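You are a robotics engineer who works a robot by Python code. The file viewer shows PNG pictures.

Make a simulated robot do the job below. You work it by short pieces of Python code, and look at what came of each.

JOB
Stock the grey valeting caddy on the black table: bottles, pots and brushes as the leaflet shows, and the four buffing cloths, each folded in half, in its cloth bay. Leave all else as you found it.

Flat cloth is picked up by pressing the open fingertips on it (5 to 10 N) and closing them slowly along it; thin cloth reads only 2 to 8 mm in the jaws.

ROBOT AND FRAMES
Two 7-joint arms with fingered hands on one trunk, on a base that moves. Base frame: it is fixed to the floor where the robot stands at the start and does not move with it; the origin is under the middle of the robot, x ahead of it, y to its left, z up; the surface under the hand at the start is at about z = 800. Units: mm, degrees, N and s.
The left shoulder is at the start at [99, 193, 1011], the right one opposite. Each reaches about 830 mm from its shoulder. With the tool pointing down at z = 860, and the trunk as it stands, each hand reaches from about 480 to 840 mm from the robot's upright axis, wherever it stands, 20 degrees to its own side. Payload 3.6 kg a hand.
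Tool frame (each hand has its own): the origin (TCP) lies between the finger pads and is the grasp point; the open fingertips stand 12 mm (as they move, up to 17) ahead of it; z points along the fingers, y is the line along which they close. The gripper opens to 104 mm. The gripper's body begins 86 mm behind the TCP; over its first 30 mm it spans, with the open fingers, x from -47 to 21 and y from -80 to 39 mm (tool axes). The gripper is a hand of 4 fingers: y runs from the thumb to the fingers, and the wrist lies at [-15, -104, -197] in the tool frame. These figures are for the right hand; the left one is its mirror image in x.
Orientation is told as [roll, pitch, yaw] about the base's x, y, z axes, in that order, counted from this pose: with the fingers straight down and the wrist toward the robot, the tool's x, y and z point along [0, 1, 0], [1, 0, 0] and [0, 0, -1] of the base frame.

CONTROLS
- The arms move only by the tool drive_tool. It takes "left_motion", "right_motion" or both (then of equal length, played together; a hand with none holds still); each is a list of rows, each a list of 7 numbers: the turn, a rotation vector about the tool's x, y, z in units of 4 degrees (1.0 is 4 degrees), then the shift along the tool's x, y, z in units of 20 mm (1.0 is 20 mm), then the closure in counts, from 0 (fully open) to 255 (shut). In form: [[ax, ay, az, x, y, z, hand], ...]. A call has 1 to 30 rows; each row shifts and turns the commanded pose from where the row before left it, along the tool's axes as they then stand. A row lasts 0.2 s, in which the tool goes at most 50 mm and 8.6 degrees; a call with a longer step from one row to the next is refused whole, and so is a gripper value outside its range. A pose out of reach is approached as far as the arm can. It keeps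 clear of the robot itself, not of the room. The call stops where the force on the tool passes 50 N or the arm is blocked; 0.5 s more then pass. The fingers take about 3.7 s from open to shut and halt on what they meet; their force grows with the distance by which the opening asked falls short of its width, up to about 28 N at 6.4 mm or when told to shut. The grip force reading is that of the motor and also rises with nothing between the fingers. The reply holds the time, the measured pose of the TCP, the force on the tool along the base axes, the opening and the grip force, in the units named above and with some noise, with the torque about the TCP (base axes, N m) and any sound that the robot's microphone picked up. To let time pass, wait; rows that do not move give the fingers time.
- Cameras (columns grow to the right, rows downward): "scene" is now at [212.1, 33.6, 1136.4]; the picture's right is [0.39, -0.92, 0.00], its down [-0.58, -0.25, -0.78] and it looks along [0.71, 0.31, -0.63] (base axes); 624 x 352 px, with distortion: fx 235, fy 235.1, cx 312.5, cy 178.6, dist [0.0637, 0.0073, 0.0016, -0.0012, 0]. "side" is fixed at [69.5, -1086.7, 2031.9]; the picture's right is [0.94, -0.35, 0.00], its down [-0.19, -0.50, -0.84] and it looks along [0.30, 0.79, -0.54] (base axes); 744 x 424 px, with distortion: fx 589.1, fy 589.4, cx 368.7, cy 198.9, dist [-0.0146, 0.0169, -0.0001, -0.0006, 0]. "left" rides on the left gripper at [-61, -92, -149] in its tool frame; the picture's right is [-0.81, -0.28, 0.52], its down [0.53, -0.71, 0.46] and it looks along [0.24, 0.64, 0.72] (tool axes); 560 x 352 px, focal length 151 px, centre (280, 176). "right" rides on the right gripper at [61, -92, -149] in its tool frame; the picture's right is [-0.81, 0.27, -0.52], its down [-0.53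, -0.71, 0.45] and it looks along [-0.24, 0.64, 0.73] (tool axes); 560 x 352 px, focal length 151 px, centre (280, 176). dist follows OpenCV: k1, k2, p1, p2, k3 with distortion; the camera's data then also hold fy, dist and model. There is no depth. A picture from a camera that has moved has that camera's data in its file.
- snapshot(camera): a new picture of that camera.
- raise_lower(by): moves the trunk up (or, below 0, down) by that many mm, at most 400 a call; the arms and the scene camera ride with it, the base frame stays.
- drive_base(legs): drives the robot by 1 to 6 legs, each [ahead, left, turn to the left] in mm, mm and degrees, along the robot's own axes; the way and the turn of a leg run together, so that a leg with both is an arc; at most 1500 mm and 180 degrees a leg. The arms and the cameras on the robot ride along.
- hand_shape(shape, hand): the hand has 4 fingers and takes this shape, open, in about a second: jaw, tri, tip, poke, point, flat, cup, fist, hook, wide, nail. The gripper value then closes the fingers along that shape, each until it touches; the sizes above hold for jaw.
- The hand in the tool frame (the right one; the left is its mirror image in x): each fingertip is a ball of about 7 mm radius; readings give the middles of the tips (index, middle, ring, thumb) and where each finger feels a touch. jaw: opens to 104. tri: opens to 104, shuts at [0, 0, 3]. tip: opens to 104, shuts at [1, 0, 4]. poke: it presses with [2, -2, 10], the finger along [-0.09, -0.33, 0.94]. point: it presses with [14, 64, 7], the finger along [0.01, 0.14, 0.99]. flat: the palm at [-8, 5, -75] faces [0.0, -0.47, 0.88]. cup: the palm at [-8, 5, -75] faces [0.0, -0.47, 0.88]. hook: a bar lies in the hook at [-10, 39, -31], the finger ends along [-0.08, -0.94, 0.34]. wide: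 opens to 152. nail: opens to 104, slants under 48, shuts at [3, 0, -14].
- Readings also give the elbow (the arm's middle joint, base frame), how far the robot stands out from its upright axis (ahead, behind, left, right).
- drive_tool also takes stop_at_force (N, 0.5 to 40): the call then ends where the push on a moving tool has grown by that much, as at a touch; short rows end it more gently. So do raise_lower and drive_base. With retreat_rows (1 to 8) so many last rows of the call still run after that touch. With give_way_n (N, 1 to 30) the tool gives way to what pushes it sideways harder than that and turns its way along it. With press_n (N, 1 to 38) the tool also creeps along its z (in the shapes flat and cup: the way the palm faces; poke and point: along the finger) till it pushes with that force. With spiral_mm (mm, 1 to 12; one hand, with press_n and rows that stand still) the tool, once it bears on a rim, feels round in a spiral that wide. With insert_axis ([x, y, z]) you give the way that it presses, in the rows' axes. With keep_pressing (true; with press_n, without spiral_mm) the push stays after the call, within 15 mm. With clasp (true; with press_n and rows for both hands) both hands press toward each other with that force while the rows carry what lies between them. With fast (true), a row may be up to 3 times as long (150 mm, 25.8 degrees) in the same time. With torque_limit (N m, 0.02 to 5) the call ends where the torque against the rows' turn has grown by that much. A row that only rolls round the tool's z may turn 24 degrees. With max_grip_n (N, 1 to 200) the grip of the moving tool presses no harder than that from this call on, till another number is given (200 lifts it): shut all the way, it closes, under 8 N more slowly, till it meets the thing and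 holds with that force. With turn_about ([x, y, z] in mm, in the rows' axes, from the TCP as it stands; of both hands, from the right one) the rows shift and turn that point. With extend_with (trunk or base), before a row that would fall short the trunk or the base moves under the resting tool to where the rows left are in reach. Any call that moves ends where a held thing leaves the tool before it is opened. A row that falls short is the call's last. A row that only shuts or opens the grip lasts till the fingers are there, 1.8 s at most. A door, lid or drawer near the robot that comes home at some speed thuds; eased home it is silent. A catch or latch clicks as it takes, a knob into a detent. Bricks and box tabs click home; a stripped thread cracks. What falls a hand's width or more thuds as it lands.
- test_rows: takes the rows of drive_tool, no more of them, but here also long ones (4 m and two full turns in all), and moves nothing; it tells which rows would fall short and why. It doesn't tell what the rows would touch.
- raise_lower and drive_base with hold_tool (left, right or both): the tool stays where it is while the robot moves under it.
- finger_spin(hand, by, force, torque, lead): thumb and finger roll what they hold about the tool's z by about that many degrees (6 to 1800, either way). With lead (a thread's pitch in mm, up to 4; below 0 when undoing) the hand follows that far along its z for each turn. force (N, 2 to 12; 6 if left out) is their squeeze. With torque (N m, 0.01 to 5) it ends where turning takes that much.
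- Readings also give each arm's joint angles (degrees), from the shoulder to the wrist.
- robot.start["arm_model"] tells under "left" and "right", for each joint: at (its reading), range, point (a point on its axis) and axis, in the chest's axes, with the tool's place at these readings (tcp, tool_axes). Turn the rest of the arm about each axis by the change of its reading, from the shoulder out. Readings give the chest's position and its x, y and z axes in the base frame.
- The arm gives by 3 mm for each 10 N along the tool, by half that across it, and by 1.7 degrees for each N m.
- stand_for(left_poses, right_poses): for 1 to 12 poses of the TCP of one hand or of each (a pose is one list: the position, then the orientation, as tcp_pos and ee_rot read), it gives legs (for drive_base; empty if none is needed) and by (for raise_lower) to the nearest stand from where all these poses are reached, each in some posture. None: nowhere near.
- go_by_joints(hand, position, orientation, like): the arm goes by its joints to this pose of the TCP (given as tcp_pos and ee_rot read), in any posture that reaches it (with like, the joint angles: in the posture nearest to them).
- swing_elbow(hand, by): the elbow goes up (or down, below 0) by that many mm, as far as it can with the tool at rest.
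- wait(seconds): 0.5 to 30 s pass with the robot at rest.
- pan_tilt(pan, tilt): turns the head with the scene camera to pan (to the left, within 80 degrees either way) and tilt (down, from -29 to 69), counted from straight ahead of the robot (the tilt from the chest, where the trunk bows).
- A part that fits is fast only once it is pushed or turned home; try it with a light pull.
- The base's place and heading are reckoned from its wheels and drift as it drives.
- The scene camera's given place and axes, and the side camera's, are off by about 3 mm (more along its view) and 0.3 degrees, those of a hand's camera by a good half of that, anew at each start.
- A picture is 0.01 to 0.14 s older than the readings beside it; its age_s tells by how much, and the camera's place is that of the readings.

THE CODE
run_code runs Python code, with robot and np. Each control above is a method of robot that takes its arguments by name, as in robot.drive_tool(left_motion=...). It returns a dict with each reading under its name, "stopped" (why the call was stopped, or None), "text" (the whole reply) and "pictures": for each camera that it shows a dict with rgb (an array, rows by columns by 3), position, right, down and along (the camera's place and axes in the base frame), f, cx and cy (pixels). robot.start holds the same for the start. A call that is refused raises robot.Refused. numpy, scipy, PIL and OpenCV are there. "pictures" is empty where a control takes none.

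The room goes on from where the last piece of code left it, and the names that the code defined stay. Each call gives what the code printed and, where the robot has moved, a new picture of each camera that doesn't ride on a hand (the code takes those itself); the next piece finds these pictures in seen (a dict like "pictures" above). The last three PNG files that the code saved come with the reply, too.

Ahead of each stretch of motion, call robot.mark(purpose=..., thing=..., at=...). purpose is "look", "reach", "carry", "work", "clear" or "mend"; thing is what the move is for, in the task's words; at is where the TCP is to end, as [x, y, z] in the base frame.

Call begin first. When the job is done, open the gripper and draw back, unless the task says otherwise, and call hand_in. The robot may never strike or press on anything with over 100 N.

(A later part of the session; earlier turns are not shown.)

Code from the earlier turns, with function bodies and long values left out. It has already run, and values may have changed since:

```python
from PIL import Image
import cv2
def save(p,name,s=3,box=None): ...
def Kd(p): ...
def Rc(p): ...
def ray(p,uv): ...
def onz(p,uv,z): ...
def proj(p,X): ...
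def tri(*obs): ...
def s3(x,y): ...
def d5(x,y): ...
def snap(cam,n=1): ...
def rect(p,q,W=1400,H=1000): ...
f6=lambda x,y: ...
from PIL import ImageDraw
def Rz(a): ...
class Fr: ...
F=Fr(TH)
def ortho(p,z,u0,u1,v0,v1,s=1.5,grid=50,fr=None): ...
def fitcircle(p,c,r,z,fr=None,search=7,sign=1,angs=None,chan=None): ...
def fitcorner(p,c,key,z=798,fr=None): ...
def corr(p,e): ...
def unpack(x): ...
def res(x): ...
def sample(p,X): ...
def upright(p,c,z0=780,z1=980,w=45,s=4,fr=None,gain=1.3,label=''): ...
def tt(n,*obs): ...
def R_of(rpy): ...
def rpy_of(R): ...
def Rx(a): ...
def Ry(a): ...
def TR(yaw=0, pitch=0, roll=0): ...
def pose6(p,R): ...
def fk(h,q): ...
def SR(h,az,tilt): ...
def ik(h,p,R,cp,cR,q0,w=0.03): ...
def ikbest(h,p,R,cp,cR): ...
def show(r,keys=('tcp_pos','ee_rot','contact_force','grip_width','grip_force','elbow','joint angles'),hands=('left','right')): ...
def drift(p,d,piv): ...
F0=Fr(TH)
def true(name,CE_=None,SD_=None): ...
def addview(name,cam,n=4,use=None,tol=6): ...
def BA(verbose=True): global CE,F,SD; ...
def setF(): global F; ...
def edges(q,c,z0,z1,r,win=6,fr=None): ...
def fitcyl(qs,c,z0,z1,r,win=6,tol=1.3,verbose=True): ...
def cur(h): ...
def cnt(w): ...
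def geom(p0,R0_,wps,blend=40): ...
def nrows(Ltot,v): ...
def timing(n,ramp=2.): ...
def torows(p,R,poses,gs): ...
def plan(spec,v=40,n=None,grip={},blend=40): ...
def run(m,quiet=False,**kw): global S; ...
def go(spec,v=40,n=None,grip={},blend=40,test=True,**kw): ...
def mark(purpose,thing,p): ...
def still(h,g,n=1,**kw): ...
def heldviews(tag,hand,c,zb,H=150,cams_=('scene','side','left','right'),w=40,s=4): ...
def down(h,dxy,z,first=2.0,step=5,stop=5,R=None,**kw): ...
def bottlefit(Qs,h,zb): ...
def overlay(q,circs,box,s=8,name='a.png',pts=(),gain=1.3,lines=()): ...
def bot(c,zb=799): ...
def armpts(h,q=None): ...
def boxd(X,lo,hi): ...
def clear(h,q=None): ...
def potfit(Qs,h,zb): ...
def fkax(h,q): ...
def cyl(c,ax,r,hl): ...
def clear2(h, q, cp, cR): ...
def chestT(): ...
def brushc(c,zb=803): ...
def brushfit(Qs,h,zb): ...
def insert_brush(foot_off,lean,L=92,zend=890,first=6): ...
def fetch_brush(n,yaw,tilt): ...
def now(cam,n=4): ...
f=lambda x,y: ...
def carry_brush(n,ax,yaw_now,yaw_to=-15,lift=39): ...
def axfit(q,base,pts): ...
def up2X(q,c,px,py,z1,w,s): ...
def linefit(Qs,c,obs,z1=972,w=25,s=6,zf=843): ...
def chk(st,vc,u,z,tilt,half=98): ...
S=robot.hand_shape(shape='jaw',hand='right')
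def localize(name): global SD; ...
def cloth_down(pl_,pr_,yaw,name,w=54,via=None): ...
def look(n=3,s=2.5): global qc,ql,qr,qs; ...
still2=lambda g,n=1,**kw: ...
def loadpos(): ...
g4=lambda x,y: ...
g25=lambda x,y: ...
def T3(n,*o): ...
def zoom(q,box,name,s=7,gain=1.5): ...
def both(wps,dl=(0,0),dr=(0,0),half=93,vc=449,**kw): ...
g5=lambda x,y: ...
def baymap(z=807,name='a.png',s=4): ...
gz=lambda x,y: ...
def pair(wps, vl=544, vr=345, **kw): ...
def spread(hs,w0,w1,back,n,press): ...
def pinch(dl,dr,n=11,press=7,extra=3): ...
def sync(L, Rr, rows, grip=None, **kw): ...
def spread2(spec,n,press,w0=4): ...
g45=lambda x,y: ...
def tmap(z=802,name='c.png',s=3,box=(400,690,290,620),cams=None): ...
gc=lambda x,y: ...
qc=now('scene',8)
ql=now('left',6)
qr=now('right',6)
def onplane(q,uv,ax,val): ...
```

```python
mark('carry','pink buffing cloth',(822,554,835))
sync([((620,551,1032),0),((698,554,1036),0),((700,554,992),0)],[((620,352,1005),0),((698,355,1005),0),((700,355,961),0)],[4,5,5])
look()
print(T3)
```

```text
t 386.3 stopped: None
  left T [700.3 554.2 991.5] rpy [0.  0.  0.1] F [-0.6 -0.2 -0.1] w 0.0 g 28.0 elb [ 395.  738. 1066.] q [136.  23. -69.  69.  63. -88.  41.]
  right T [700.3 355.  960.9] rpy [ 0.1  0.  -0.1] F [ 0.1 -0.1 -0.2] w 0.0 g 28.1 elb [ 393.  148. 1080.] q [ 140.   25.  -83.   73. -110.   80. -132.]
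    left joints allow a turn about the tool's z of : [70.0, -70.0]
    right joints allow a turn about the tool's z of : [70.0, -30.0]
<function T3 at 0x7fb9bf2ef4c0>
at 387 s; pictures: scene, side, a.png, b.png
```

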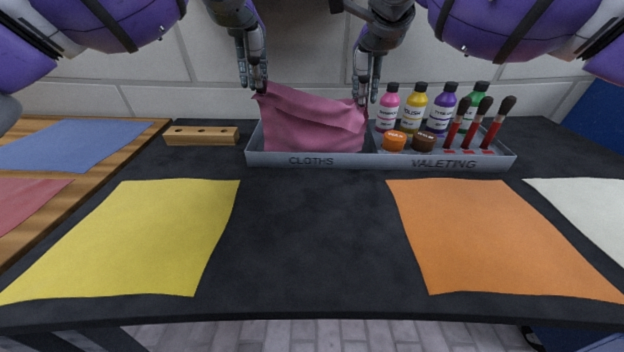

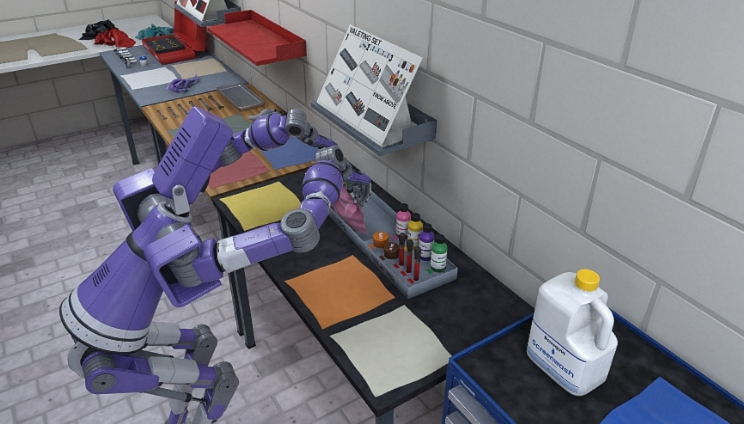

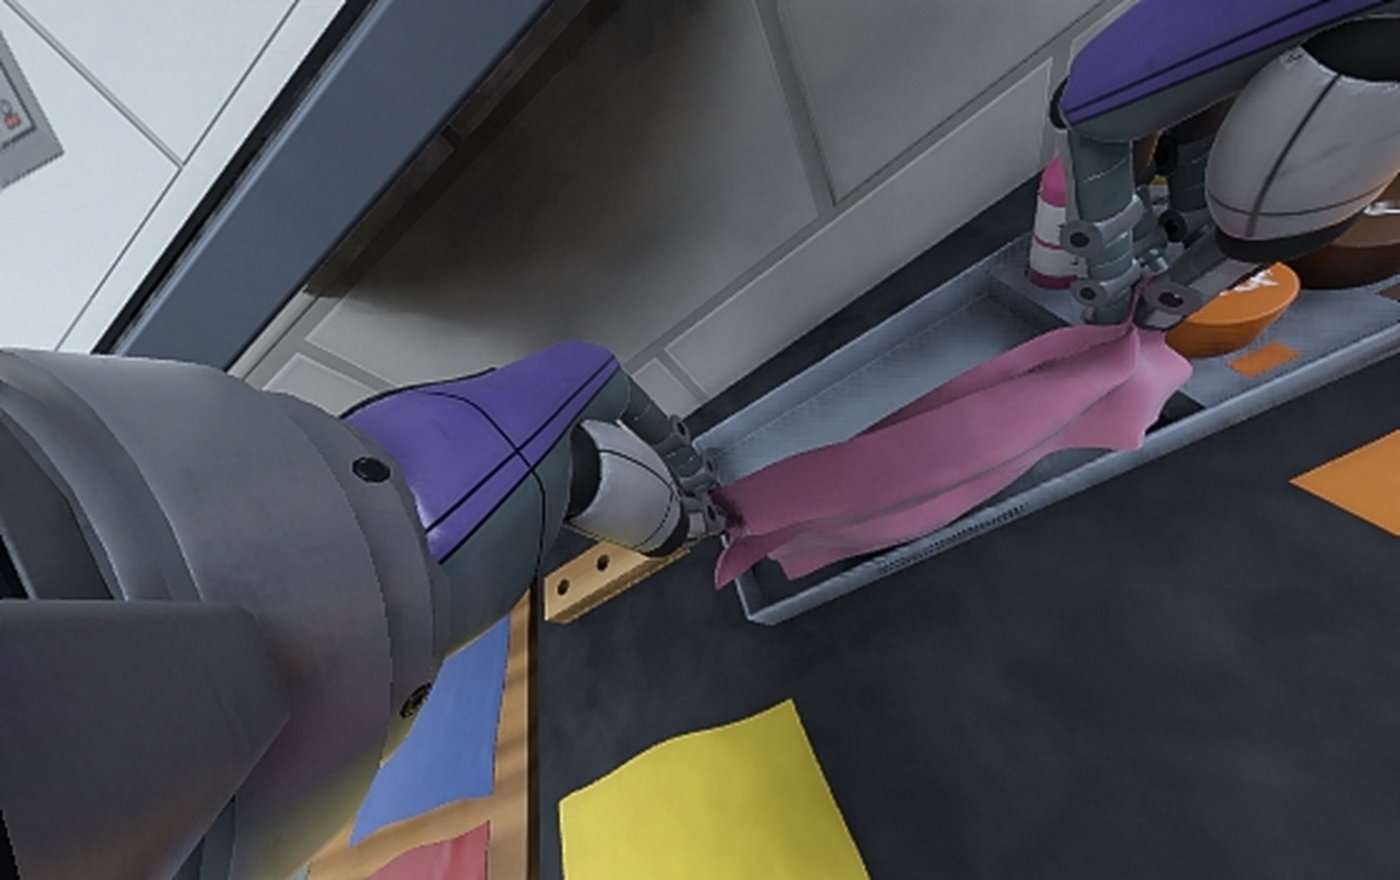

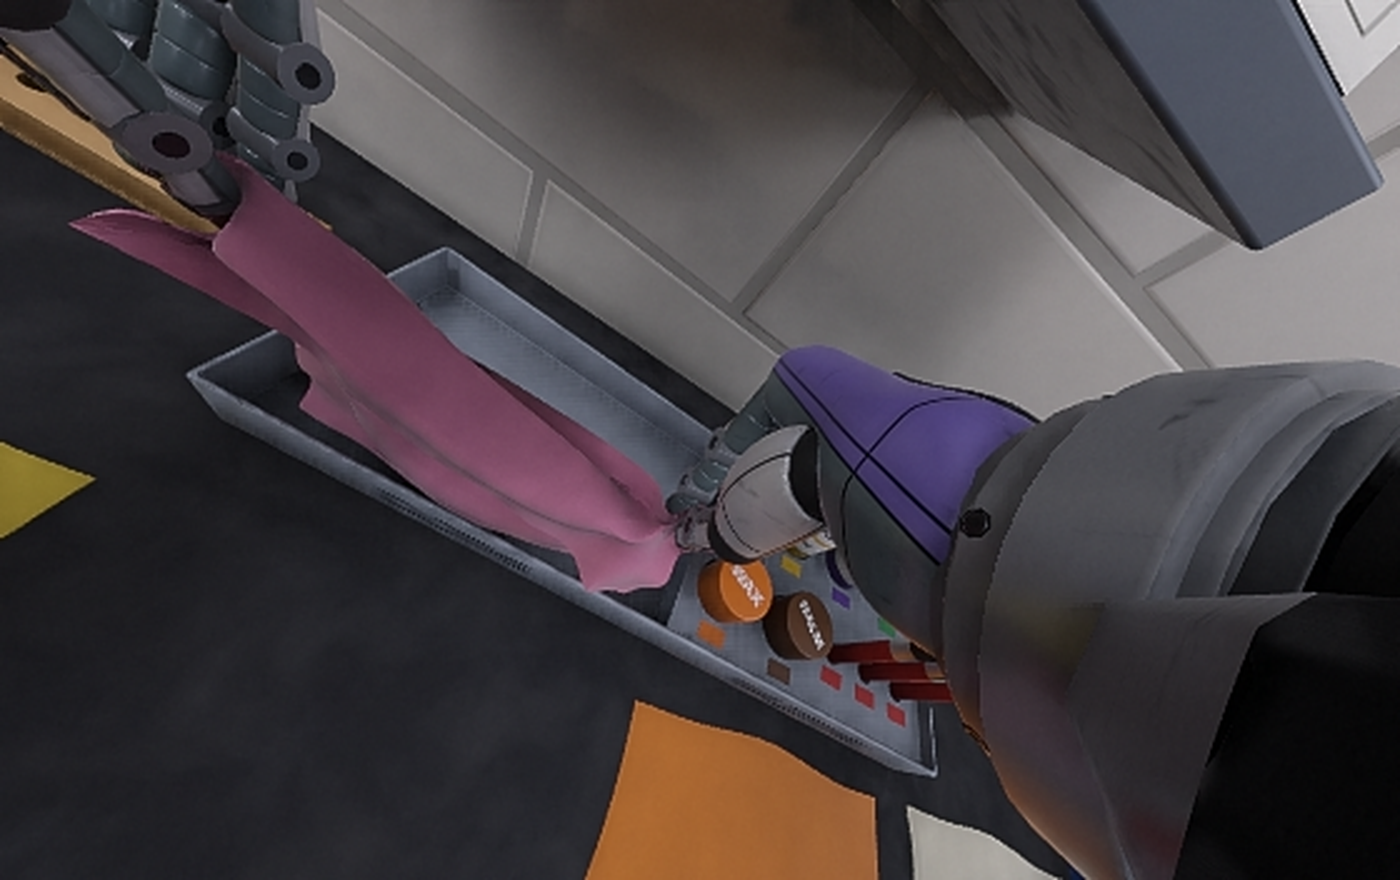

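```python
sync([((722,554,972),1),((780,554,908),4),((810,554,862),7)],[((722,355,941),1),((780,355,877),4),((812,355,840),7)],[3,6,5])
look()
baymap(805,'c.png',3)
```

```text
t 389.7 stopped: None
  left T [810. 553. 862.] rpy [ 0.1 -7.1 -0.2] F [-0.5 -0.3 -0.2] w 0.0 g 28.5 elb [ 414.  671. 1006.] q [124.  11. -71.  40.  53. -60.  30.]
  right T [812.2 354.9 840. ] rpy [-0.3 -7.   0.1] F [-0.2 -0.4 -0.5] w 0.0 g 27.9 elb [ 418.  228. 1014.] q [ 127.   10.  -86.   39. -117.   55. -144.]
    left joints allow a turn about the tool's z of : [20.0, -30.0]
    right joints allow a turn about the tool's z of : [30.0, -10.0]
at 391 s; pictures: scene, side, a.png, b.png, c.png
```

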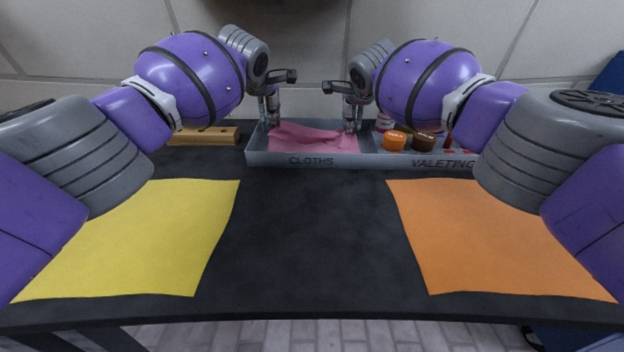

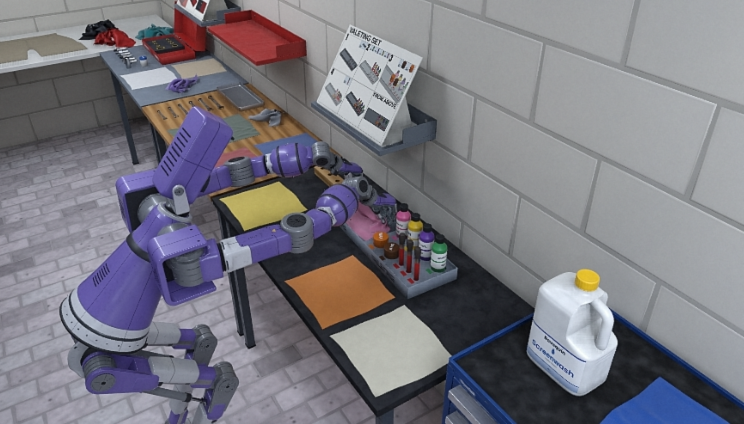

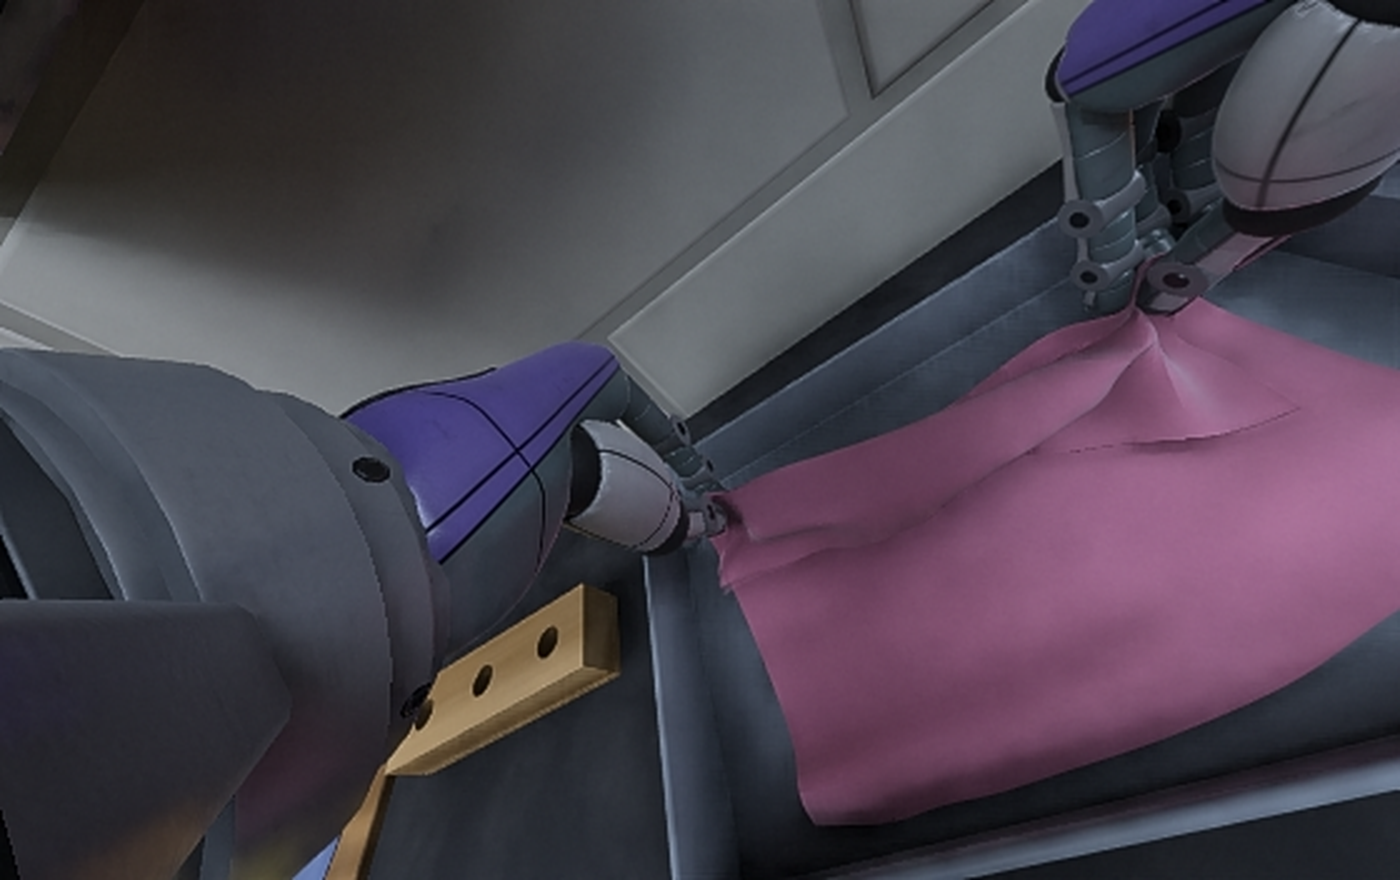

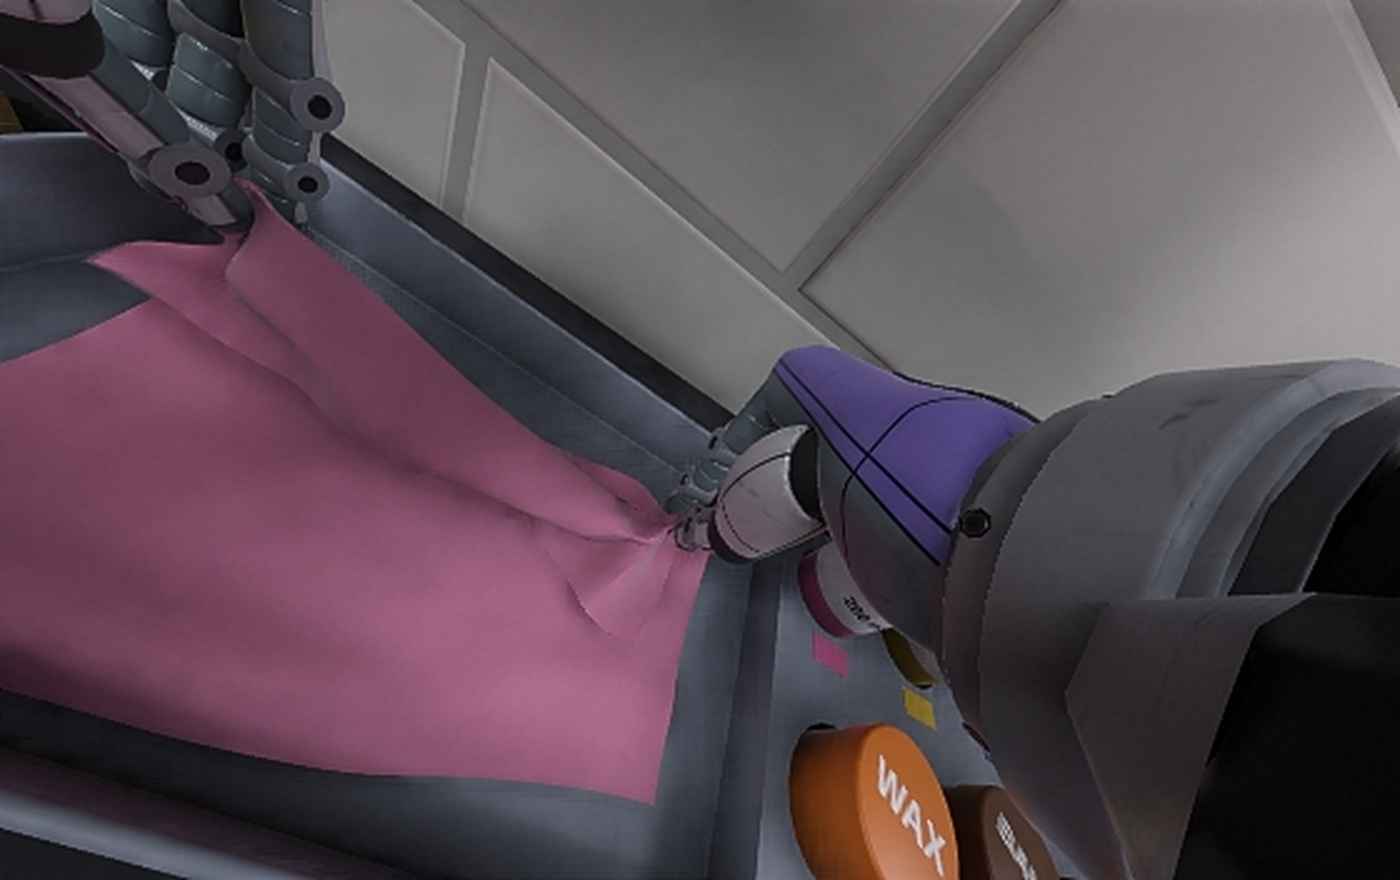

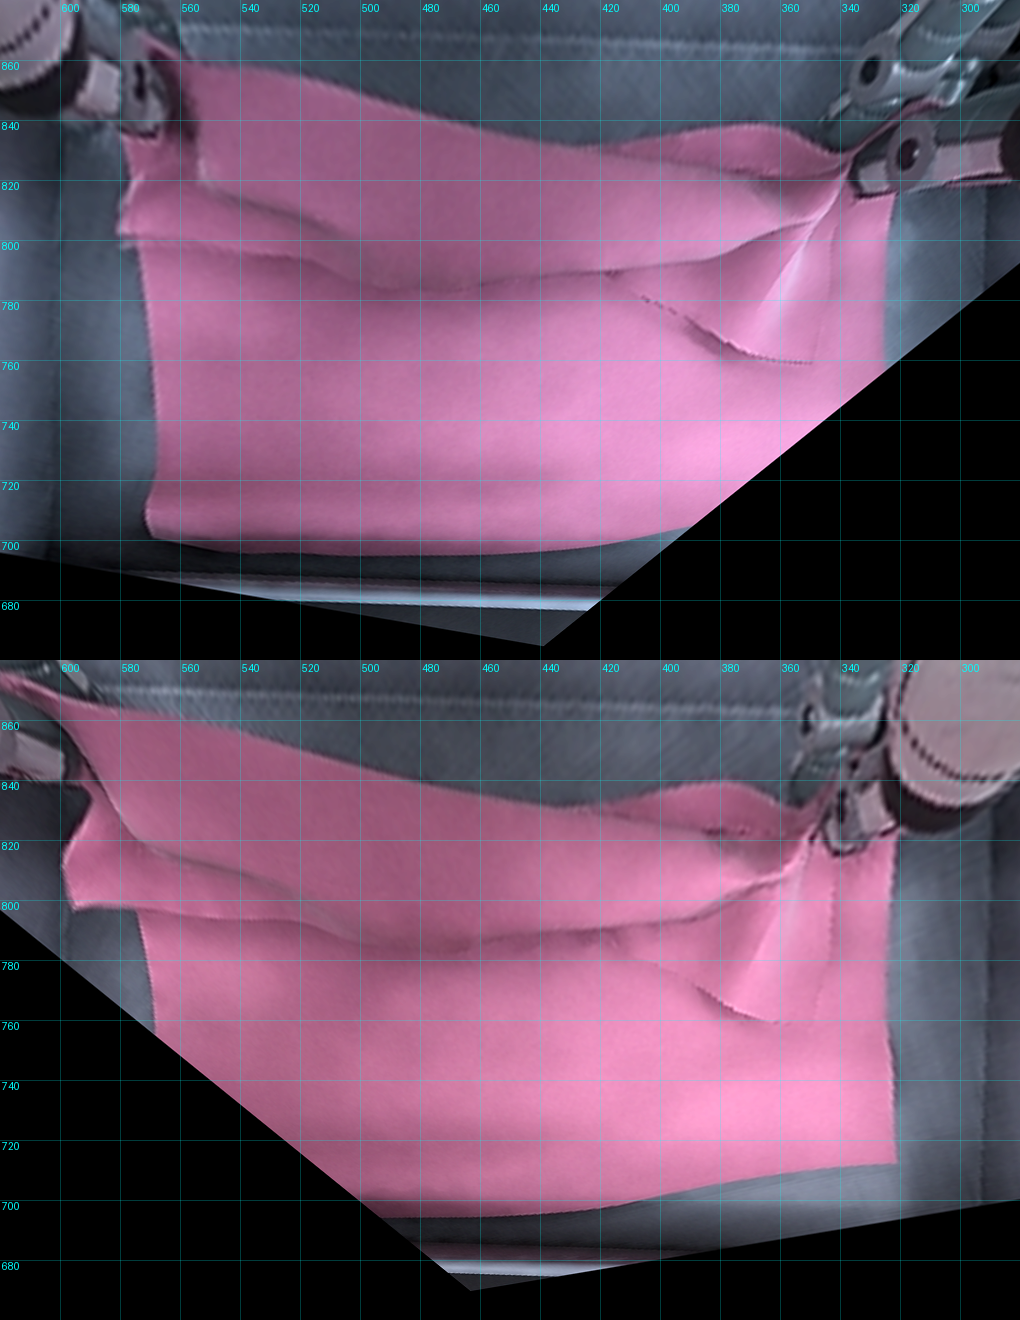

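```python
ql=now('left',8);qr=now('right',8)
zoom(ql,(270,100,560,270),'a.png',5,1.9)
zoom(qr,(20,60,310,280),'b.png',5,1.9)
qc=now('scene',8);zoom(qc,(240,100,400,175),'c.png',8,1.6)
```

```text
at 391 s; pictures: a.png, b.png, c.png
```

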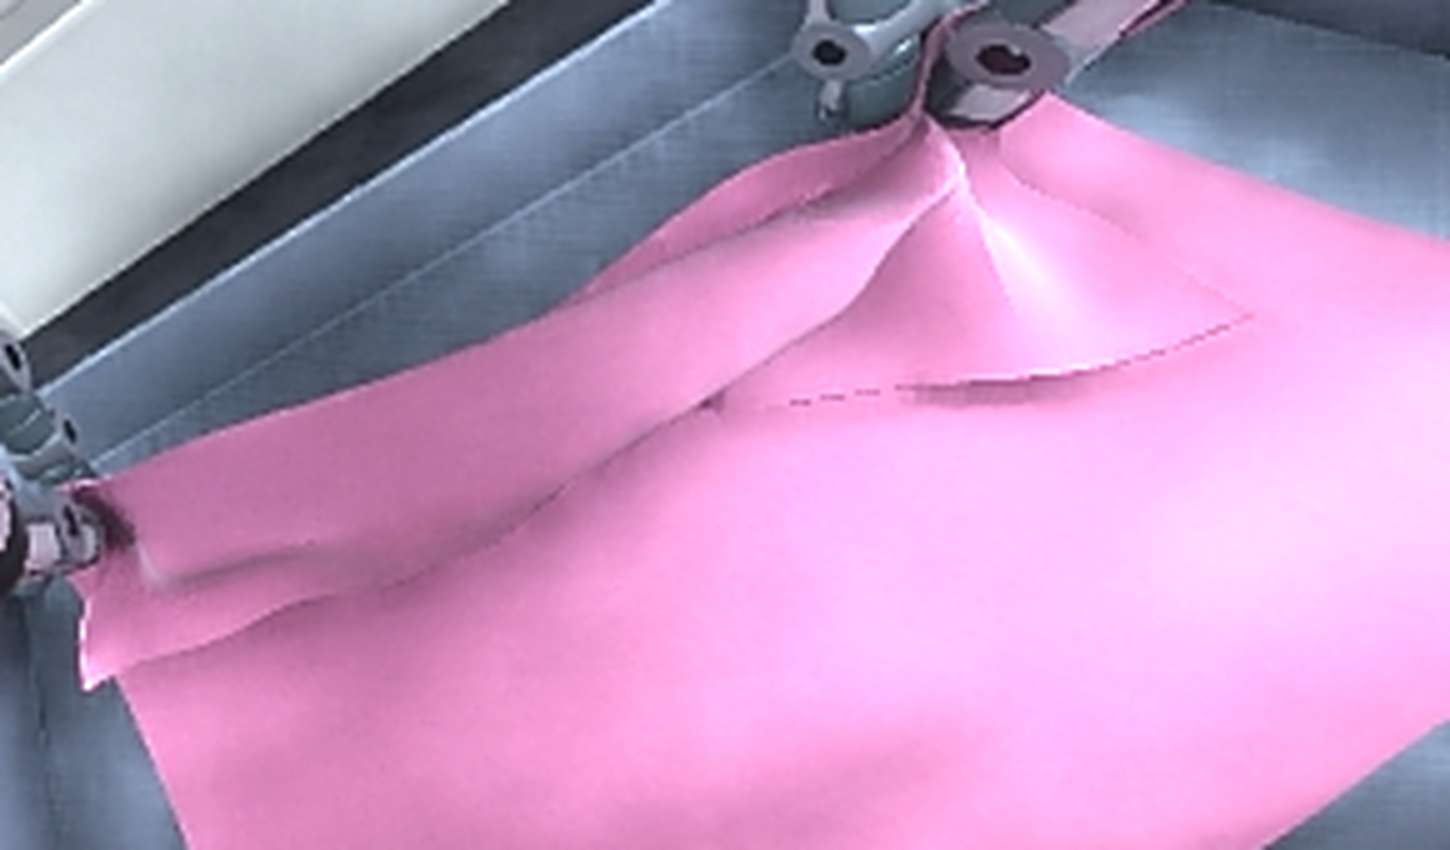

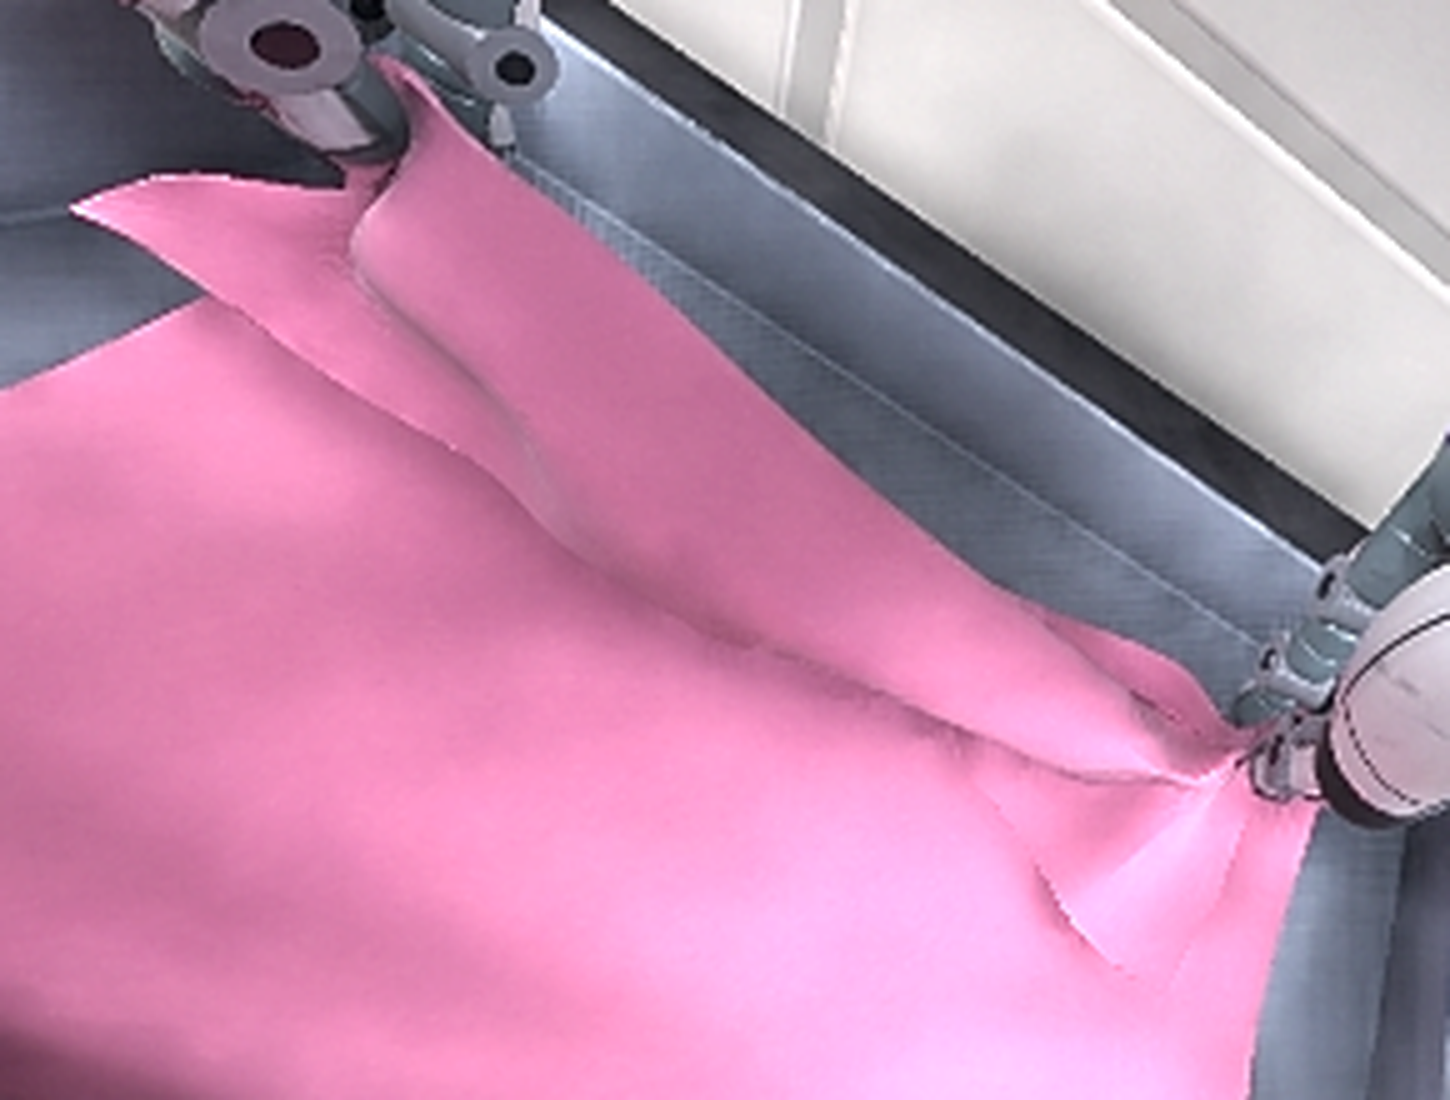

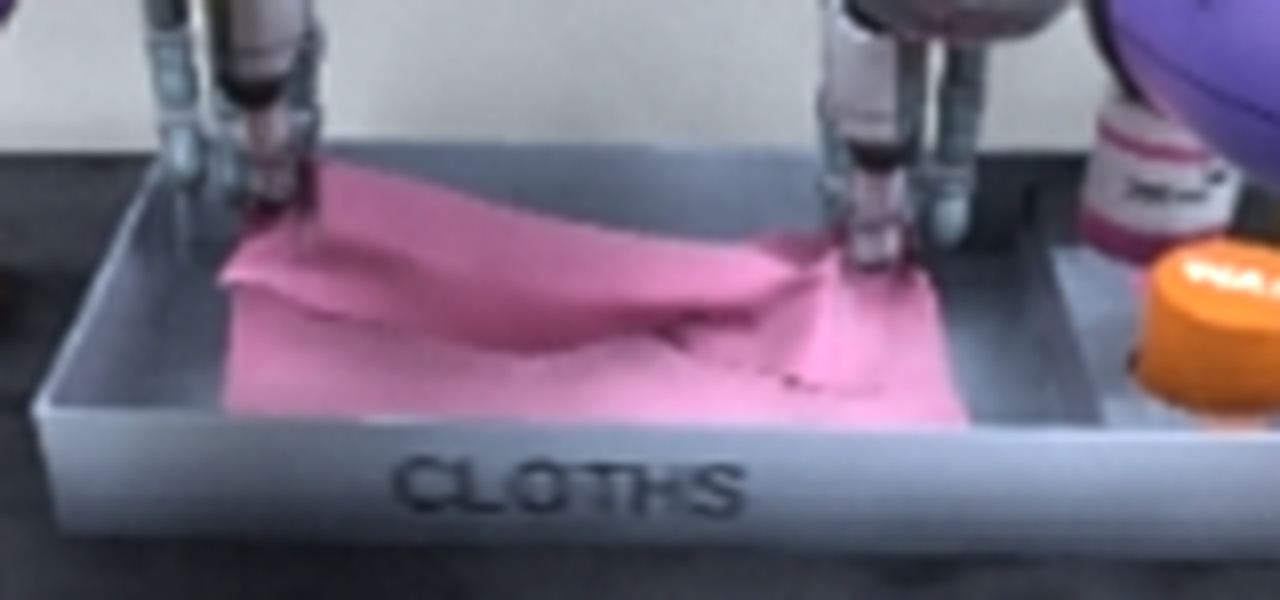

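```python
def sideview(name='c.png',s=4,box=(660,880,795,935),dv=(0,0)):
    u0,u1,z0,z1=box;out=[]
    for q,h,d in((qr,'left',dv[0]),(ql,'right',dv[1])):
        v=cur(h)[0][1]+d;H=int((z1-z0)*s);W=int((u1-u0)*s)
        zz,uu=np.meshgrid(z1-(np.arange(H)+.5)/s,u0+(np.arange(W)+.5)/s,indexing='ij')
        X=F0.b(np.stack([uu,np.full_like(uu,v),zz],-1).reshape(-1,3))
        uv=proj(q,X).reshape(H,W,2).astype(np.float32)
        im=cv2.remap(q['rgb'],uv[...,0],uv[...,1],cv2.INTER_CUBIC)
        I=Image.fromarray(np.clip(im*1.8,0,255).astype(np.uint8));D=ImageDraw.Draw(I,'RGBA')
        for u in range(int(np.ceil(u0/20)*20),u1,20): D.line([((u-u0)*s,0),((u-u0)*s,H)],fill=(0,255,255,60));D.text(((u-u0)*s+2,2),str(u),fill=(0,255,255,255))
        for z in range(int(np.ceil(z0/20)*20),z1,20): D.line([(0,(z1-z)*s),(W,(z1-z)*s)],fill=(0,255,255,60));D.text((2,(z1-z)*s),str(z),fill=(0,255,255,255))
        P=lambda u,z:((u-u0)*s,(z1-z)*s)
        D.line([P(677,843),P(677,803),P(860,803),P(860,843)],fill=(255,255,0,200))
        out.append(np.array(I))
    Image.fromarray(np.vstack(out)).save(name)
sideview()
```

```text
at 391 s; pictures: c.png
```

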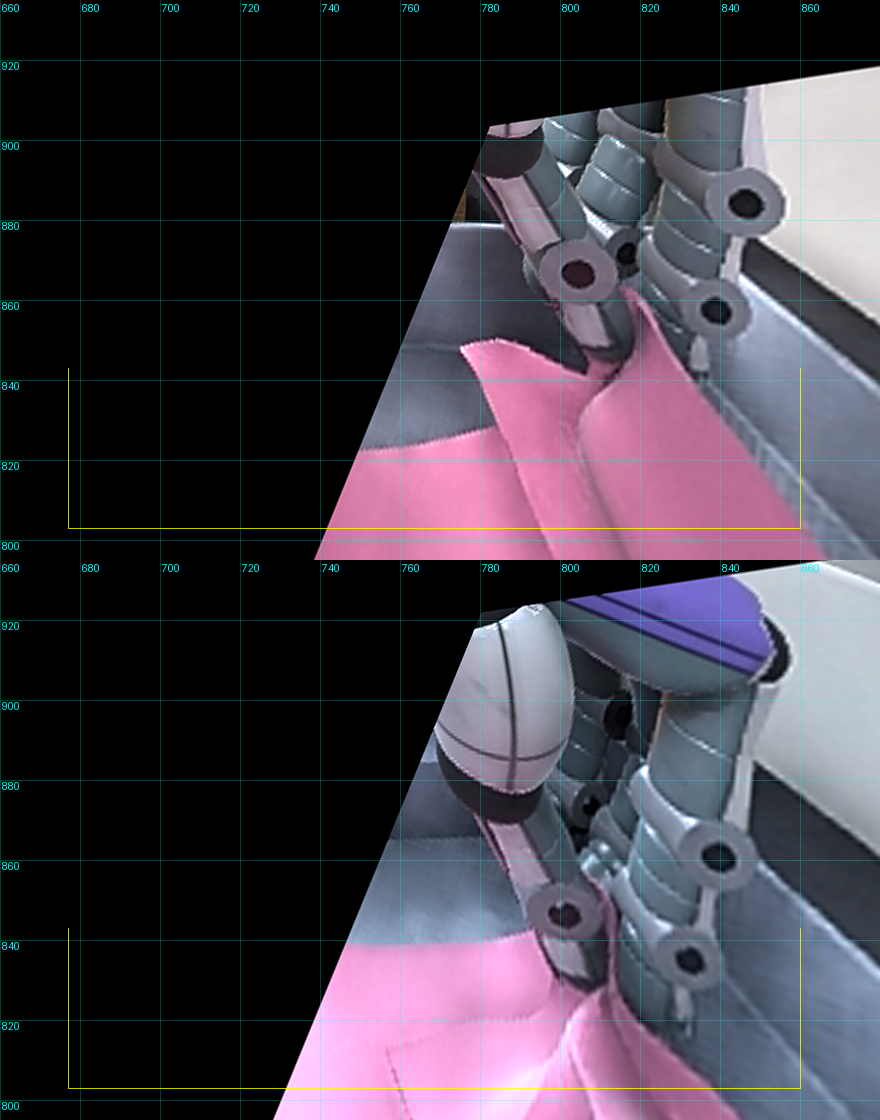

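```python
sync([((812,554,832),9),((812,554,829),10),((811,554,829),10)],[((818,355,828),9),((813,355,828),10),((801,356,831),10)],[4,4,6],
     grip={'left':([0,4,12,14],[255,255,cnt(28),cnt(28)]),'right':([0,4,13,14],[255,255,cnt(50),cnt(50)])})
print(S['left_fingertips'],S['right_fingertips'])
look();baymap(807,'c.png',3)
```

```text
t 394.3 stopped: None
  left T [811.  554.7 829.6] rpy [-0.3 -9.8  0.2] F [-0.6  0.   0. ] w 27.0 g 0.1 elb [411. 689. 986.] q [121.  14. -75.  46.  50. -56.  37.]
  right T [801.1 355.9 831.5] rpy [  0.1 -10.   -0. ] F [-0.1 -0.6 -0.7] w 48.7 g 0.1 elb [ 413.  195. 1007.] q [ 126.   16.  -89.   52. -123.   54. -133.]
    left joints allow a turn about the tool's z of : [30.0, -40.0]
    right joints allow a turn about the tool's z of : [40.0, -20.0]
[[-6.6, 21.4, 4.3], [11.3, 21.2, 4.2], [27.6, 21.7, -0.1], [-0.2, -21.8, 2.8]] [[5.8, 32.0, 3.6], [-11.2, 31.8, 3.7], [-27.5, 32.8, 0.3], [0.4, -33.3, 3.6]]
at 394 s; pictures: scene, side, a.png, b.png, c.png
```

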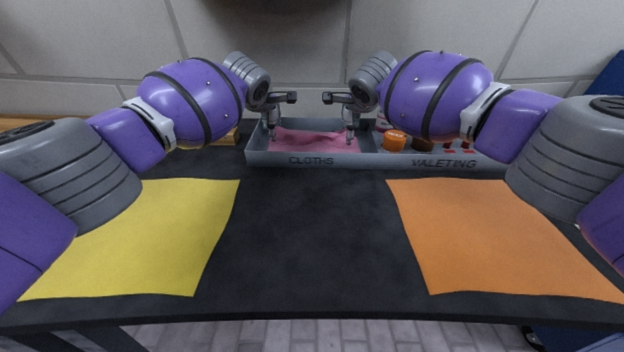

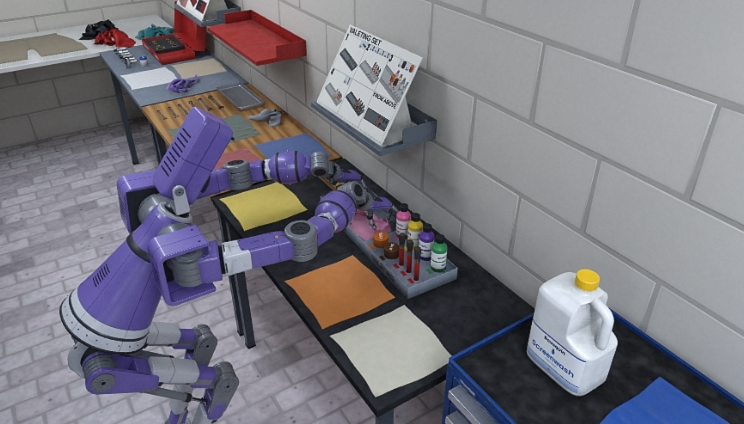

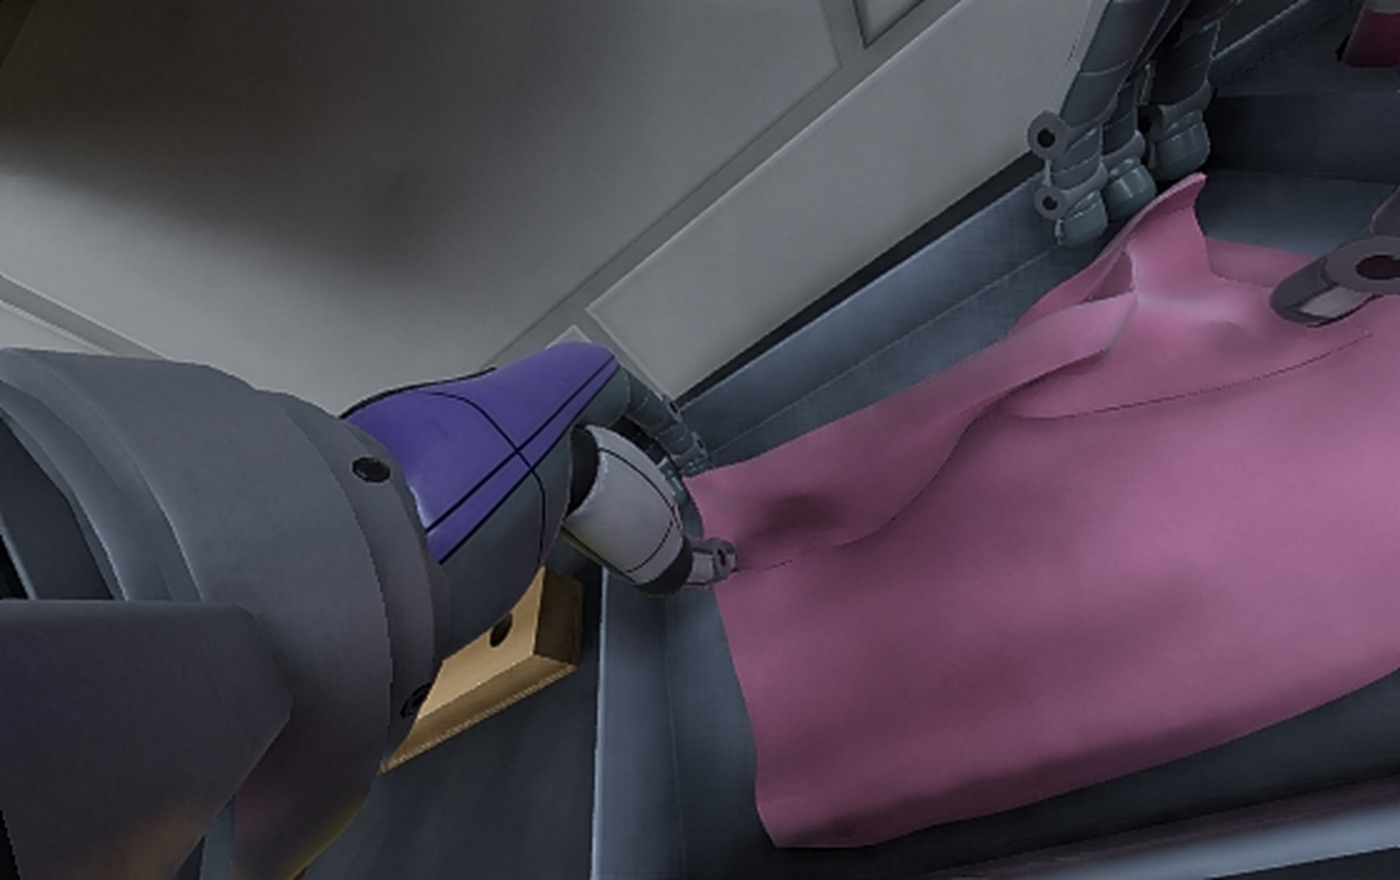

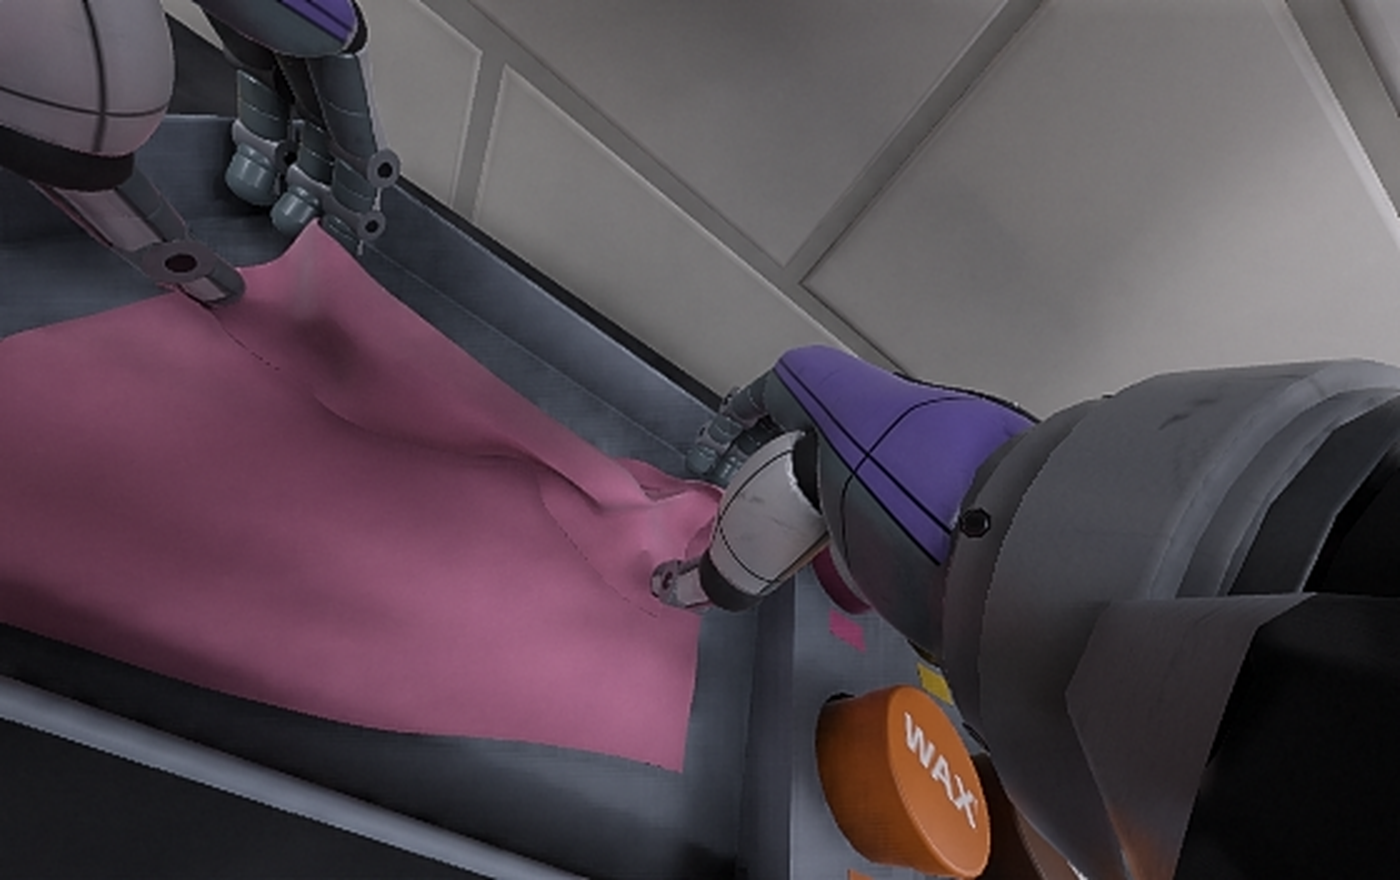

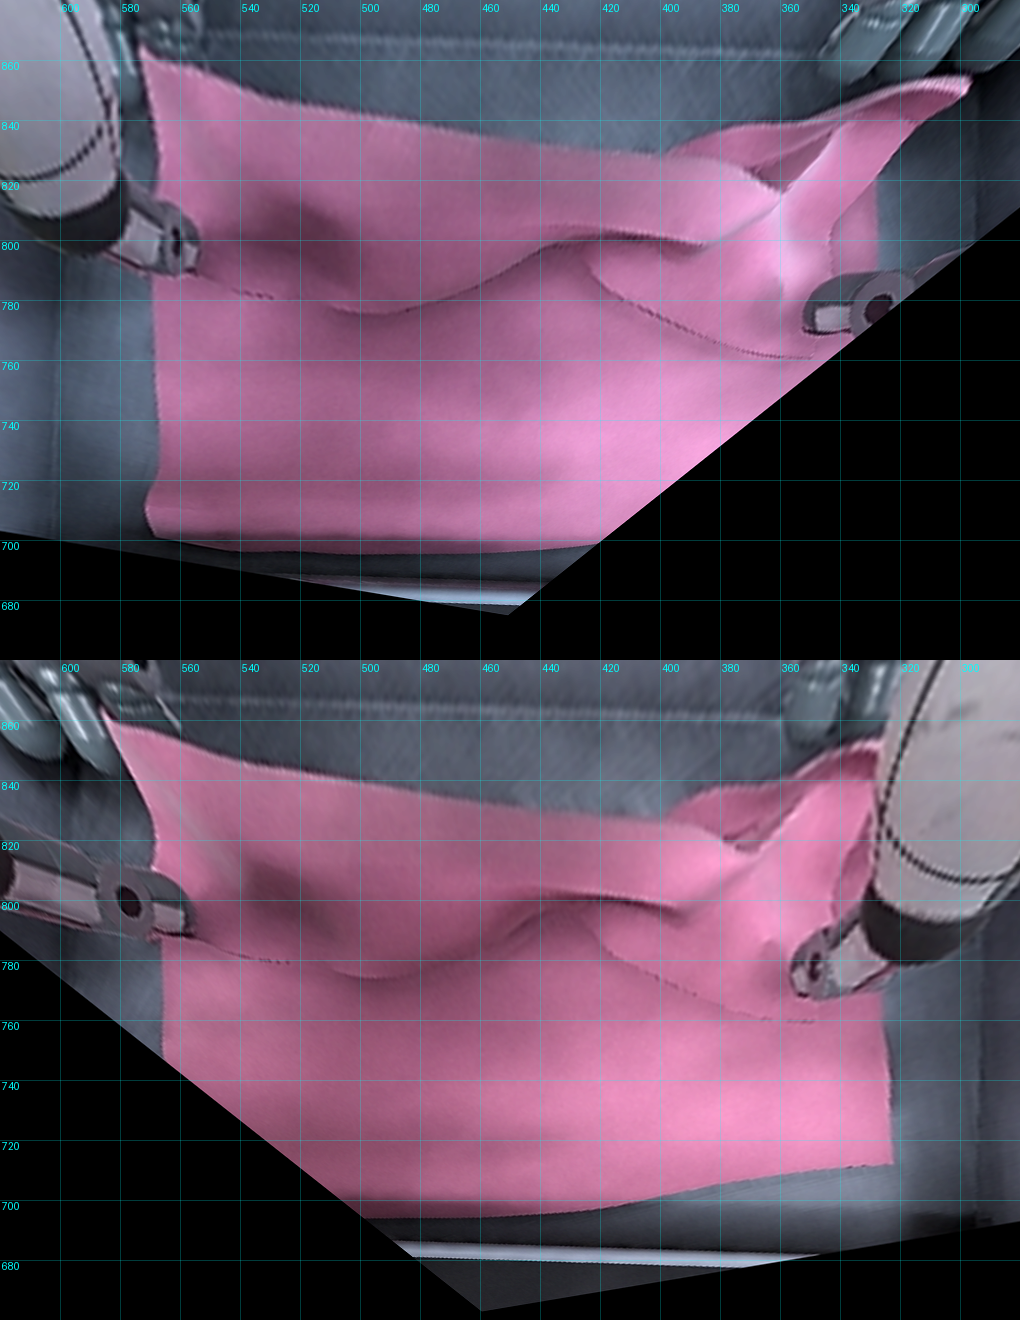

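```python
sideview(box=(700,880,795,900),s=5)
for h in('left','right'):
    p,R=cur(h);print(h,[(p+R@np.array(t)).round(0).tolist() for t in S[h+'_fingertips']])
```

```text
left [[833.0, 548.0, 829.0], [833.0, 566.0, 829.0], [832.0, 582.0, 833.0], [790.0, 554.0, 823.0]]
right [[833.0, 362.0, 834.0], [833.0, 345.0, 833.0], [833.0, 328.0, 837.0], [769.0, 356.0, 822.0]]
at 394 s; pictures: c.png
```

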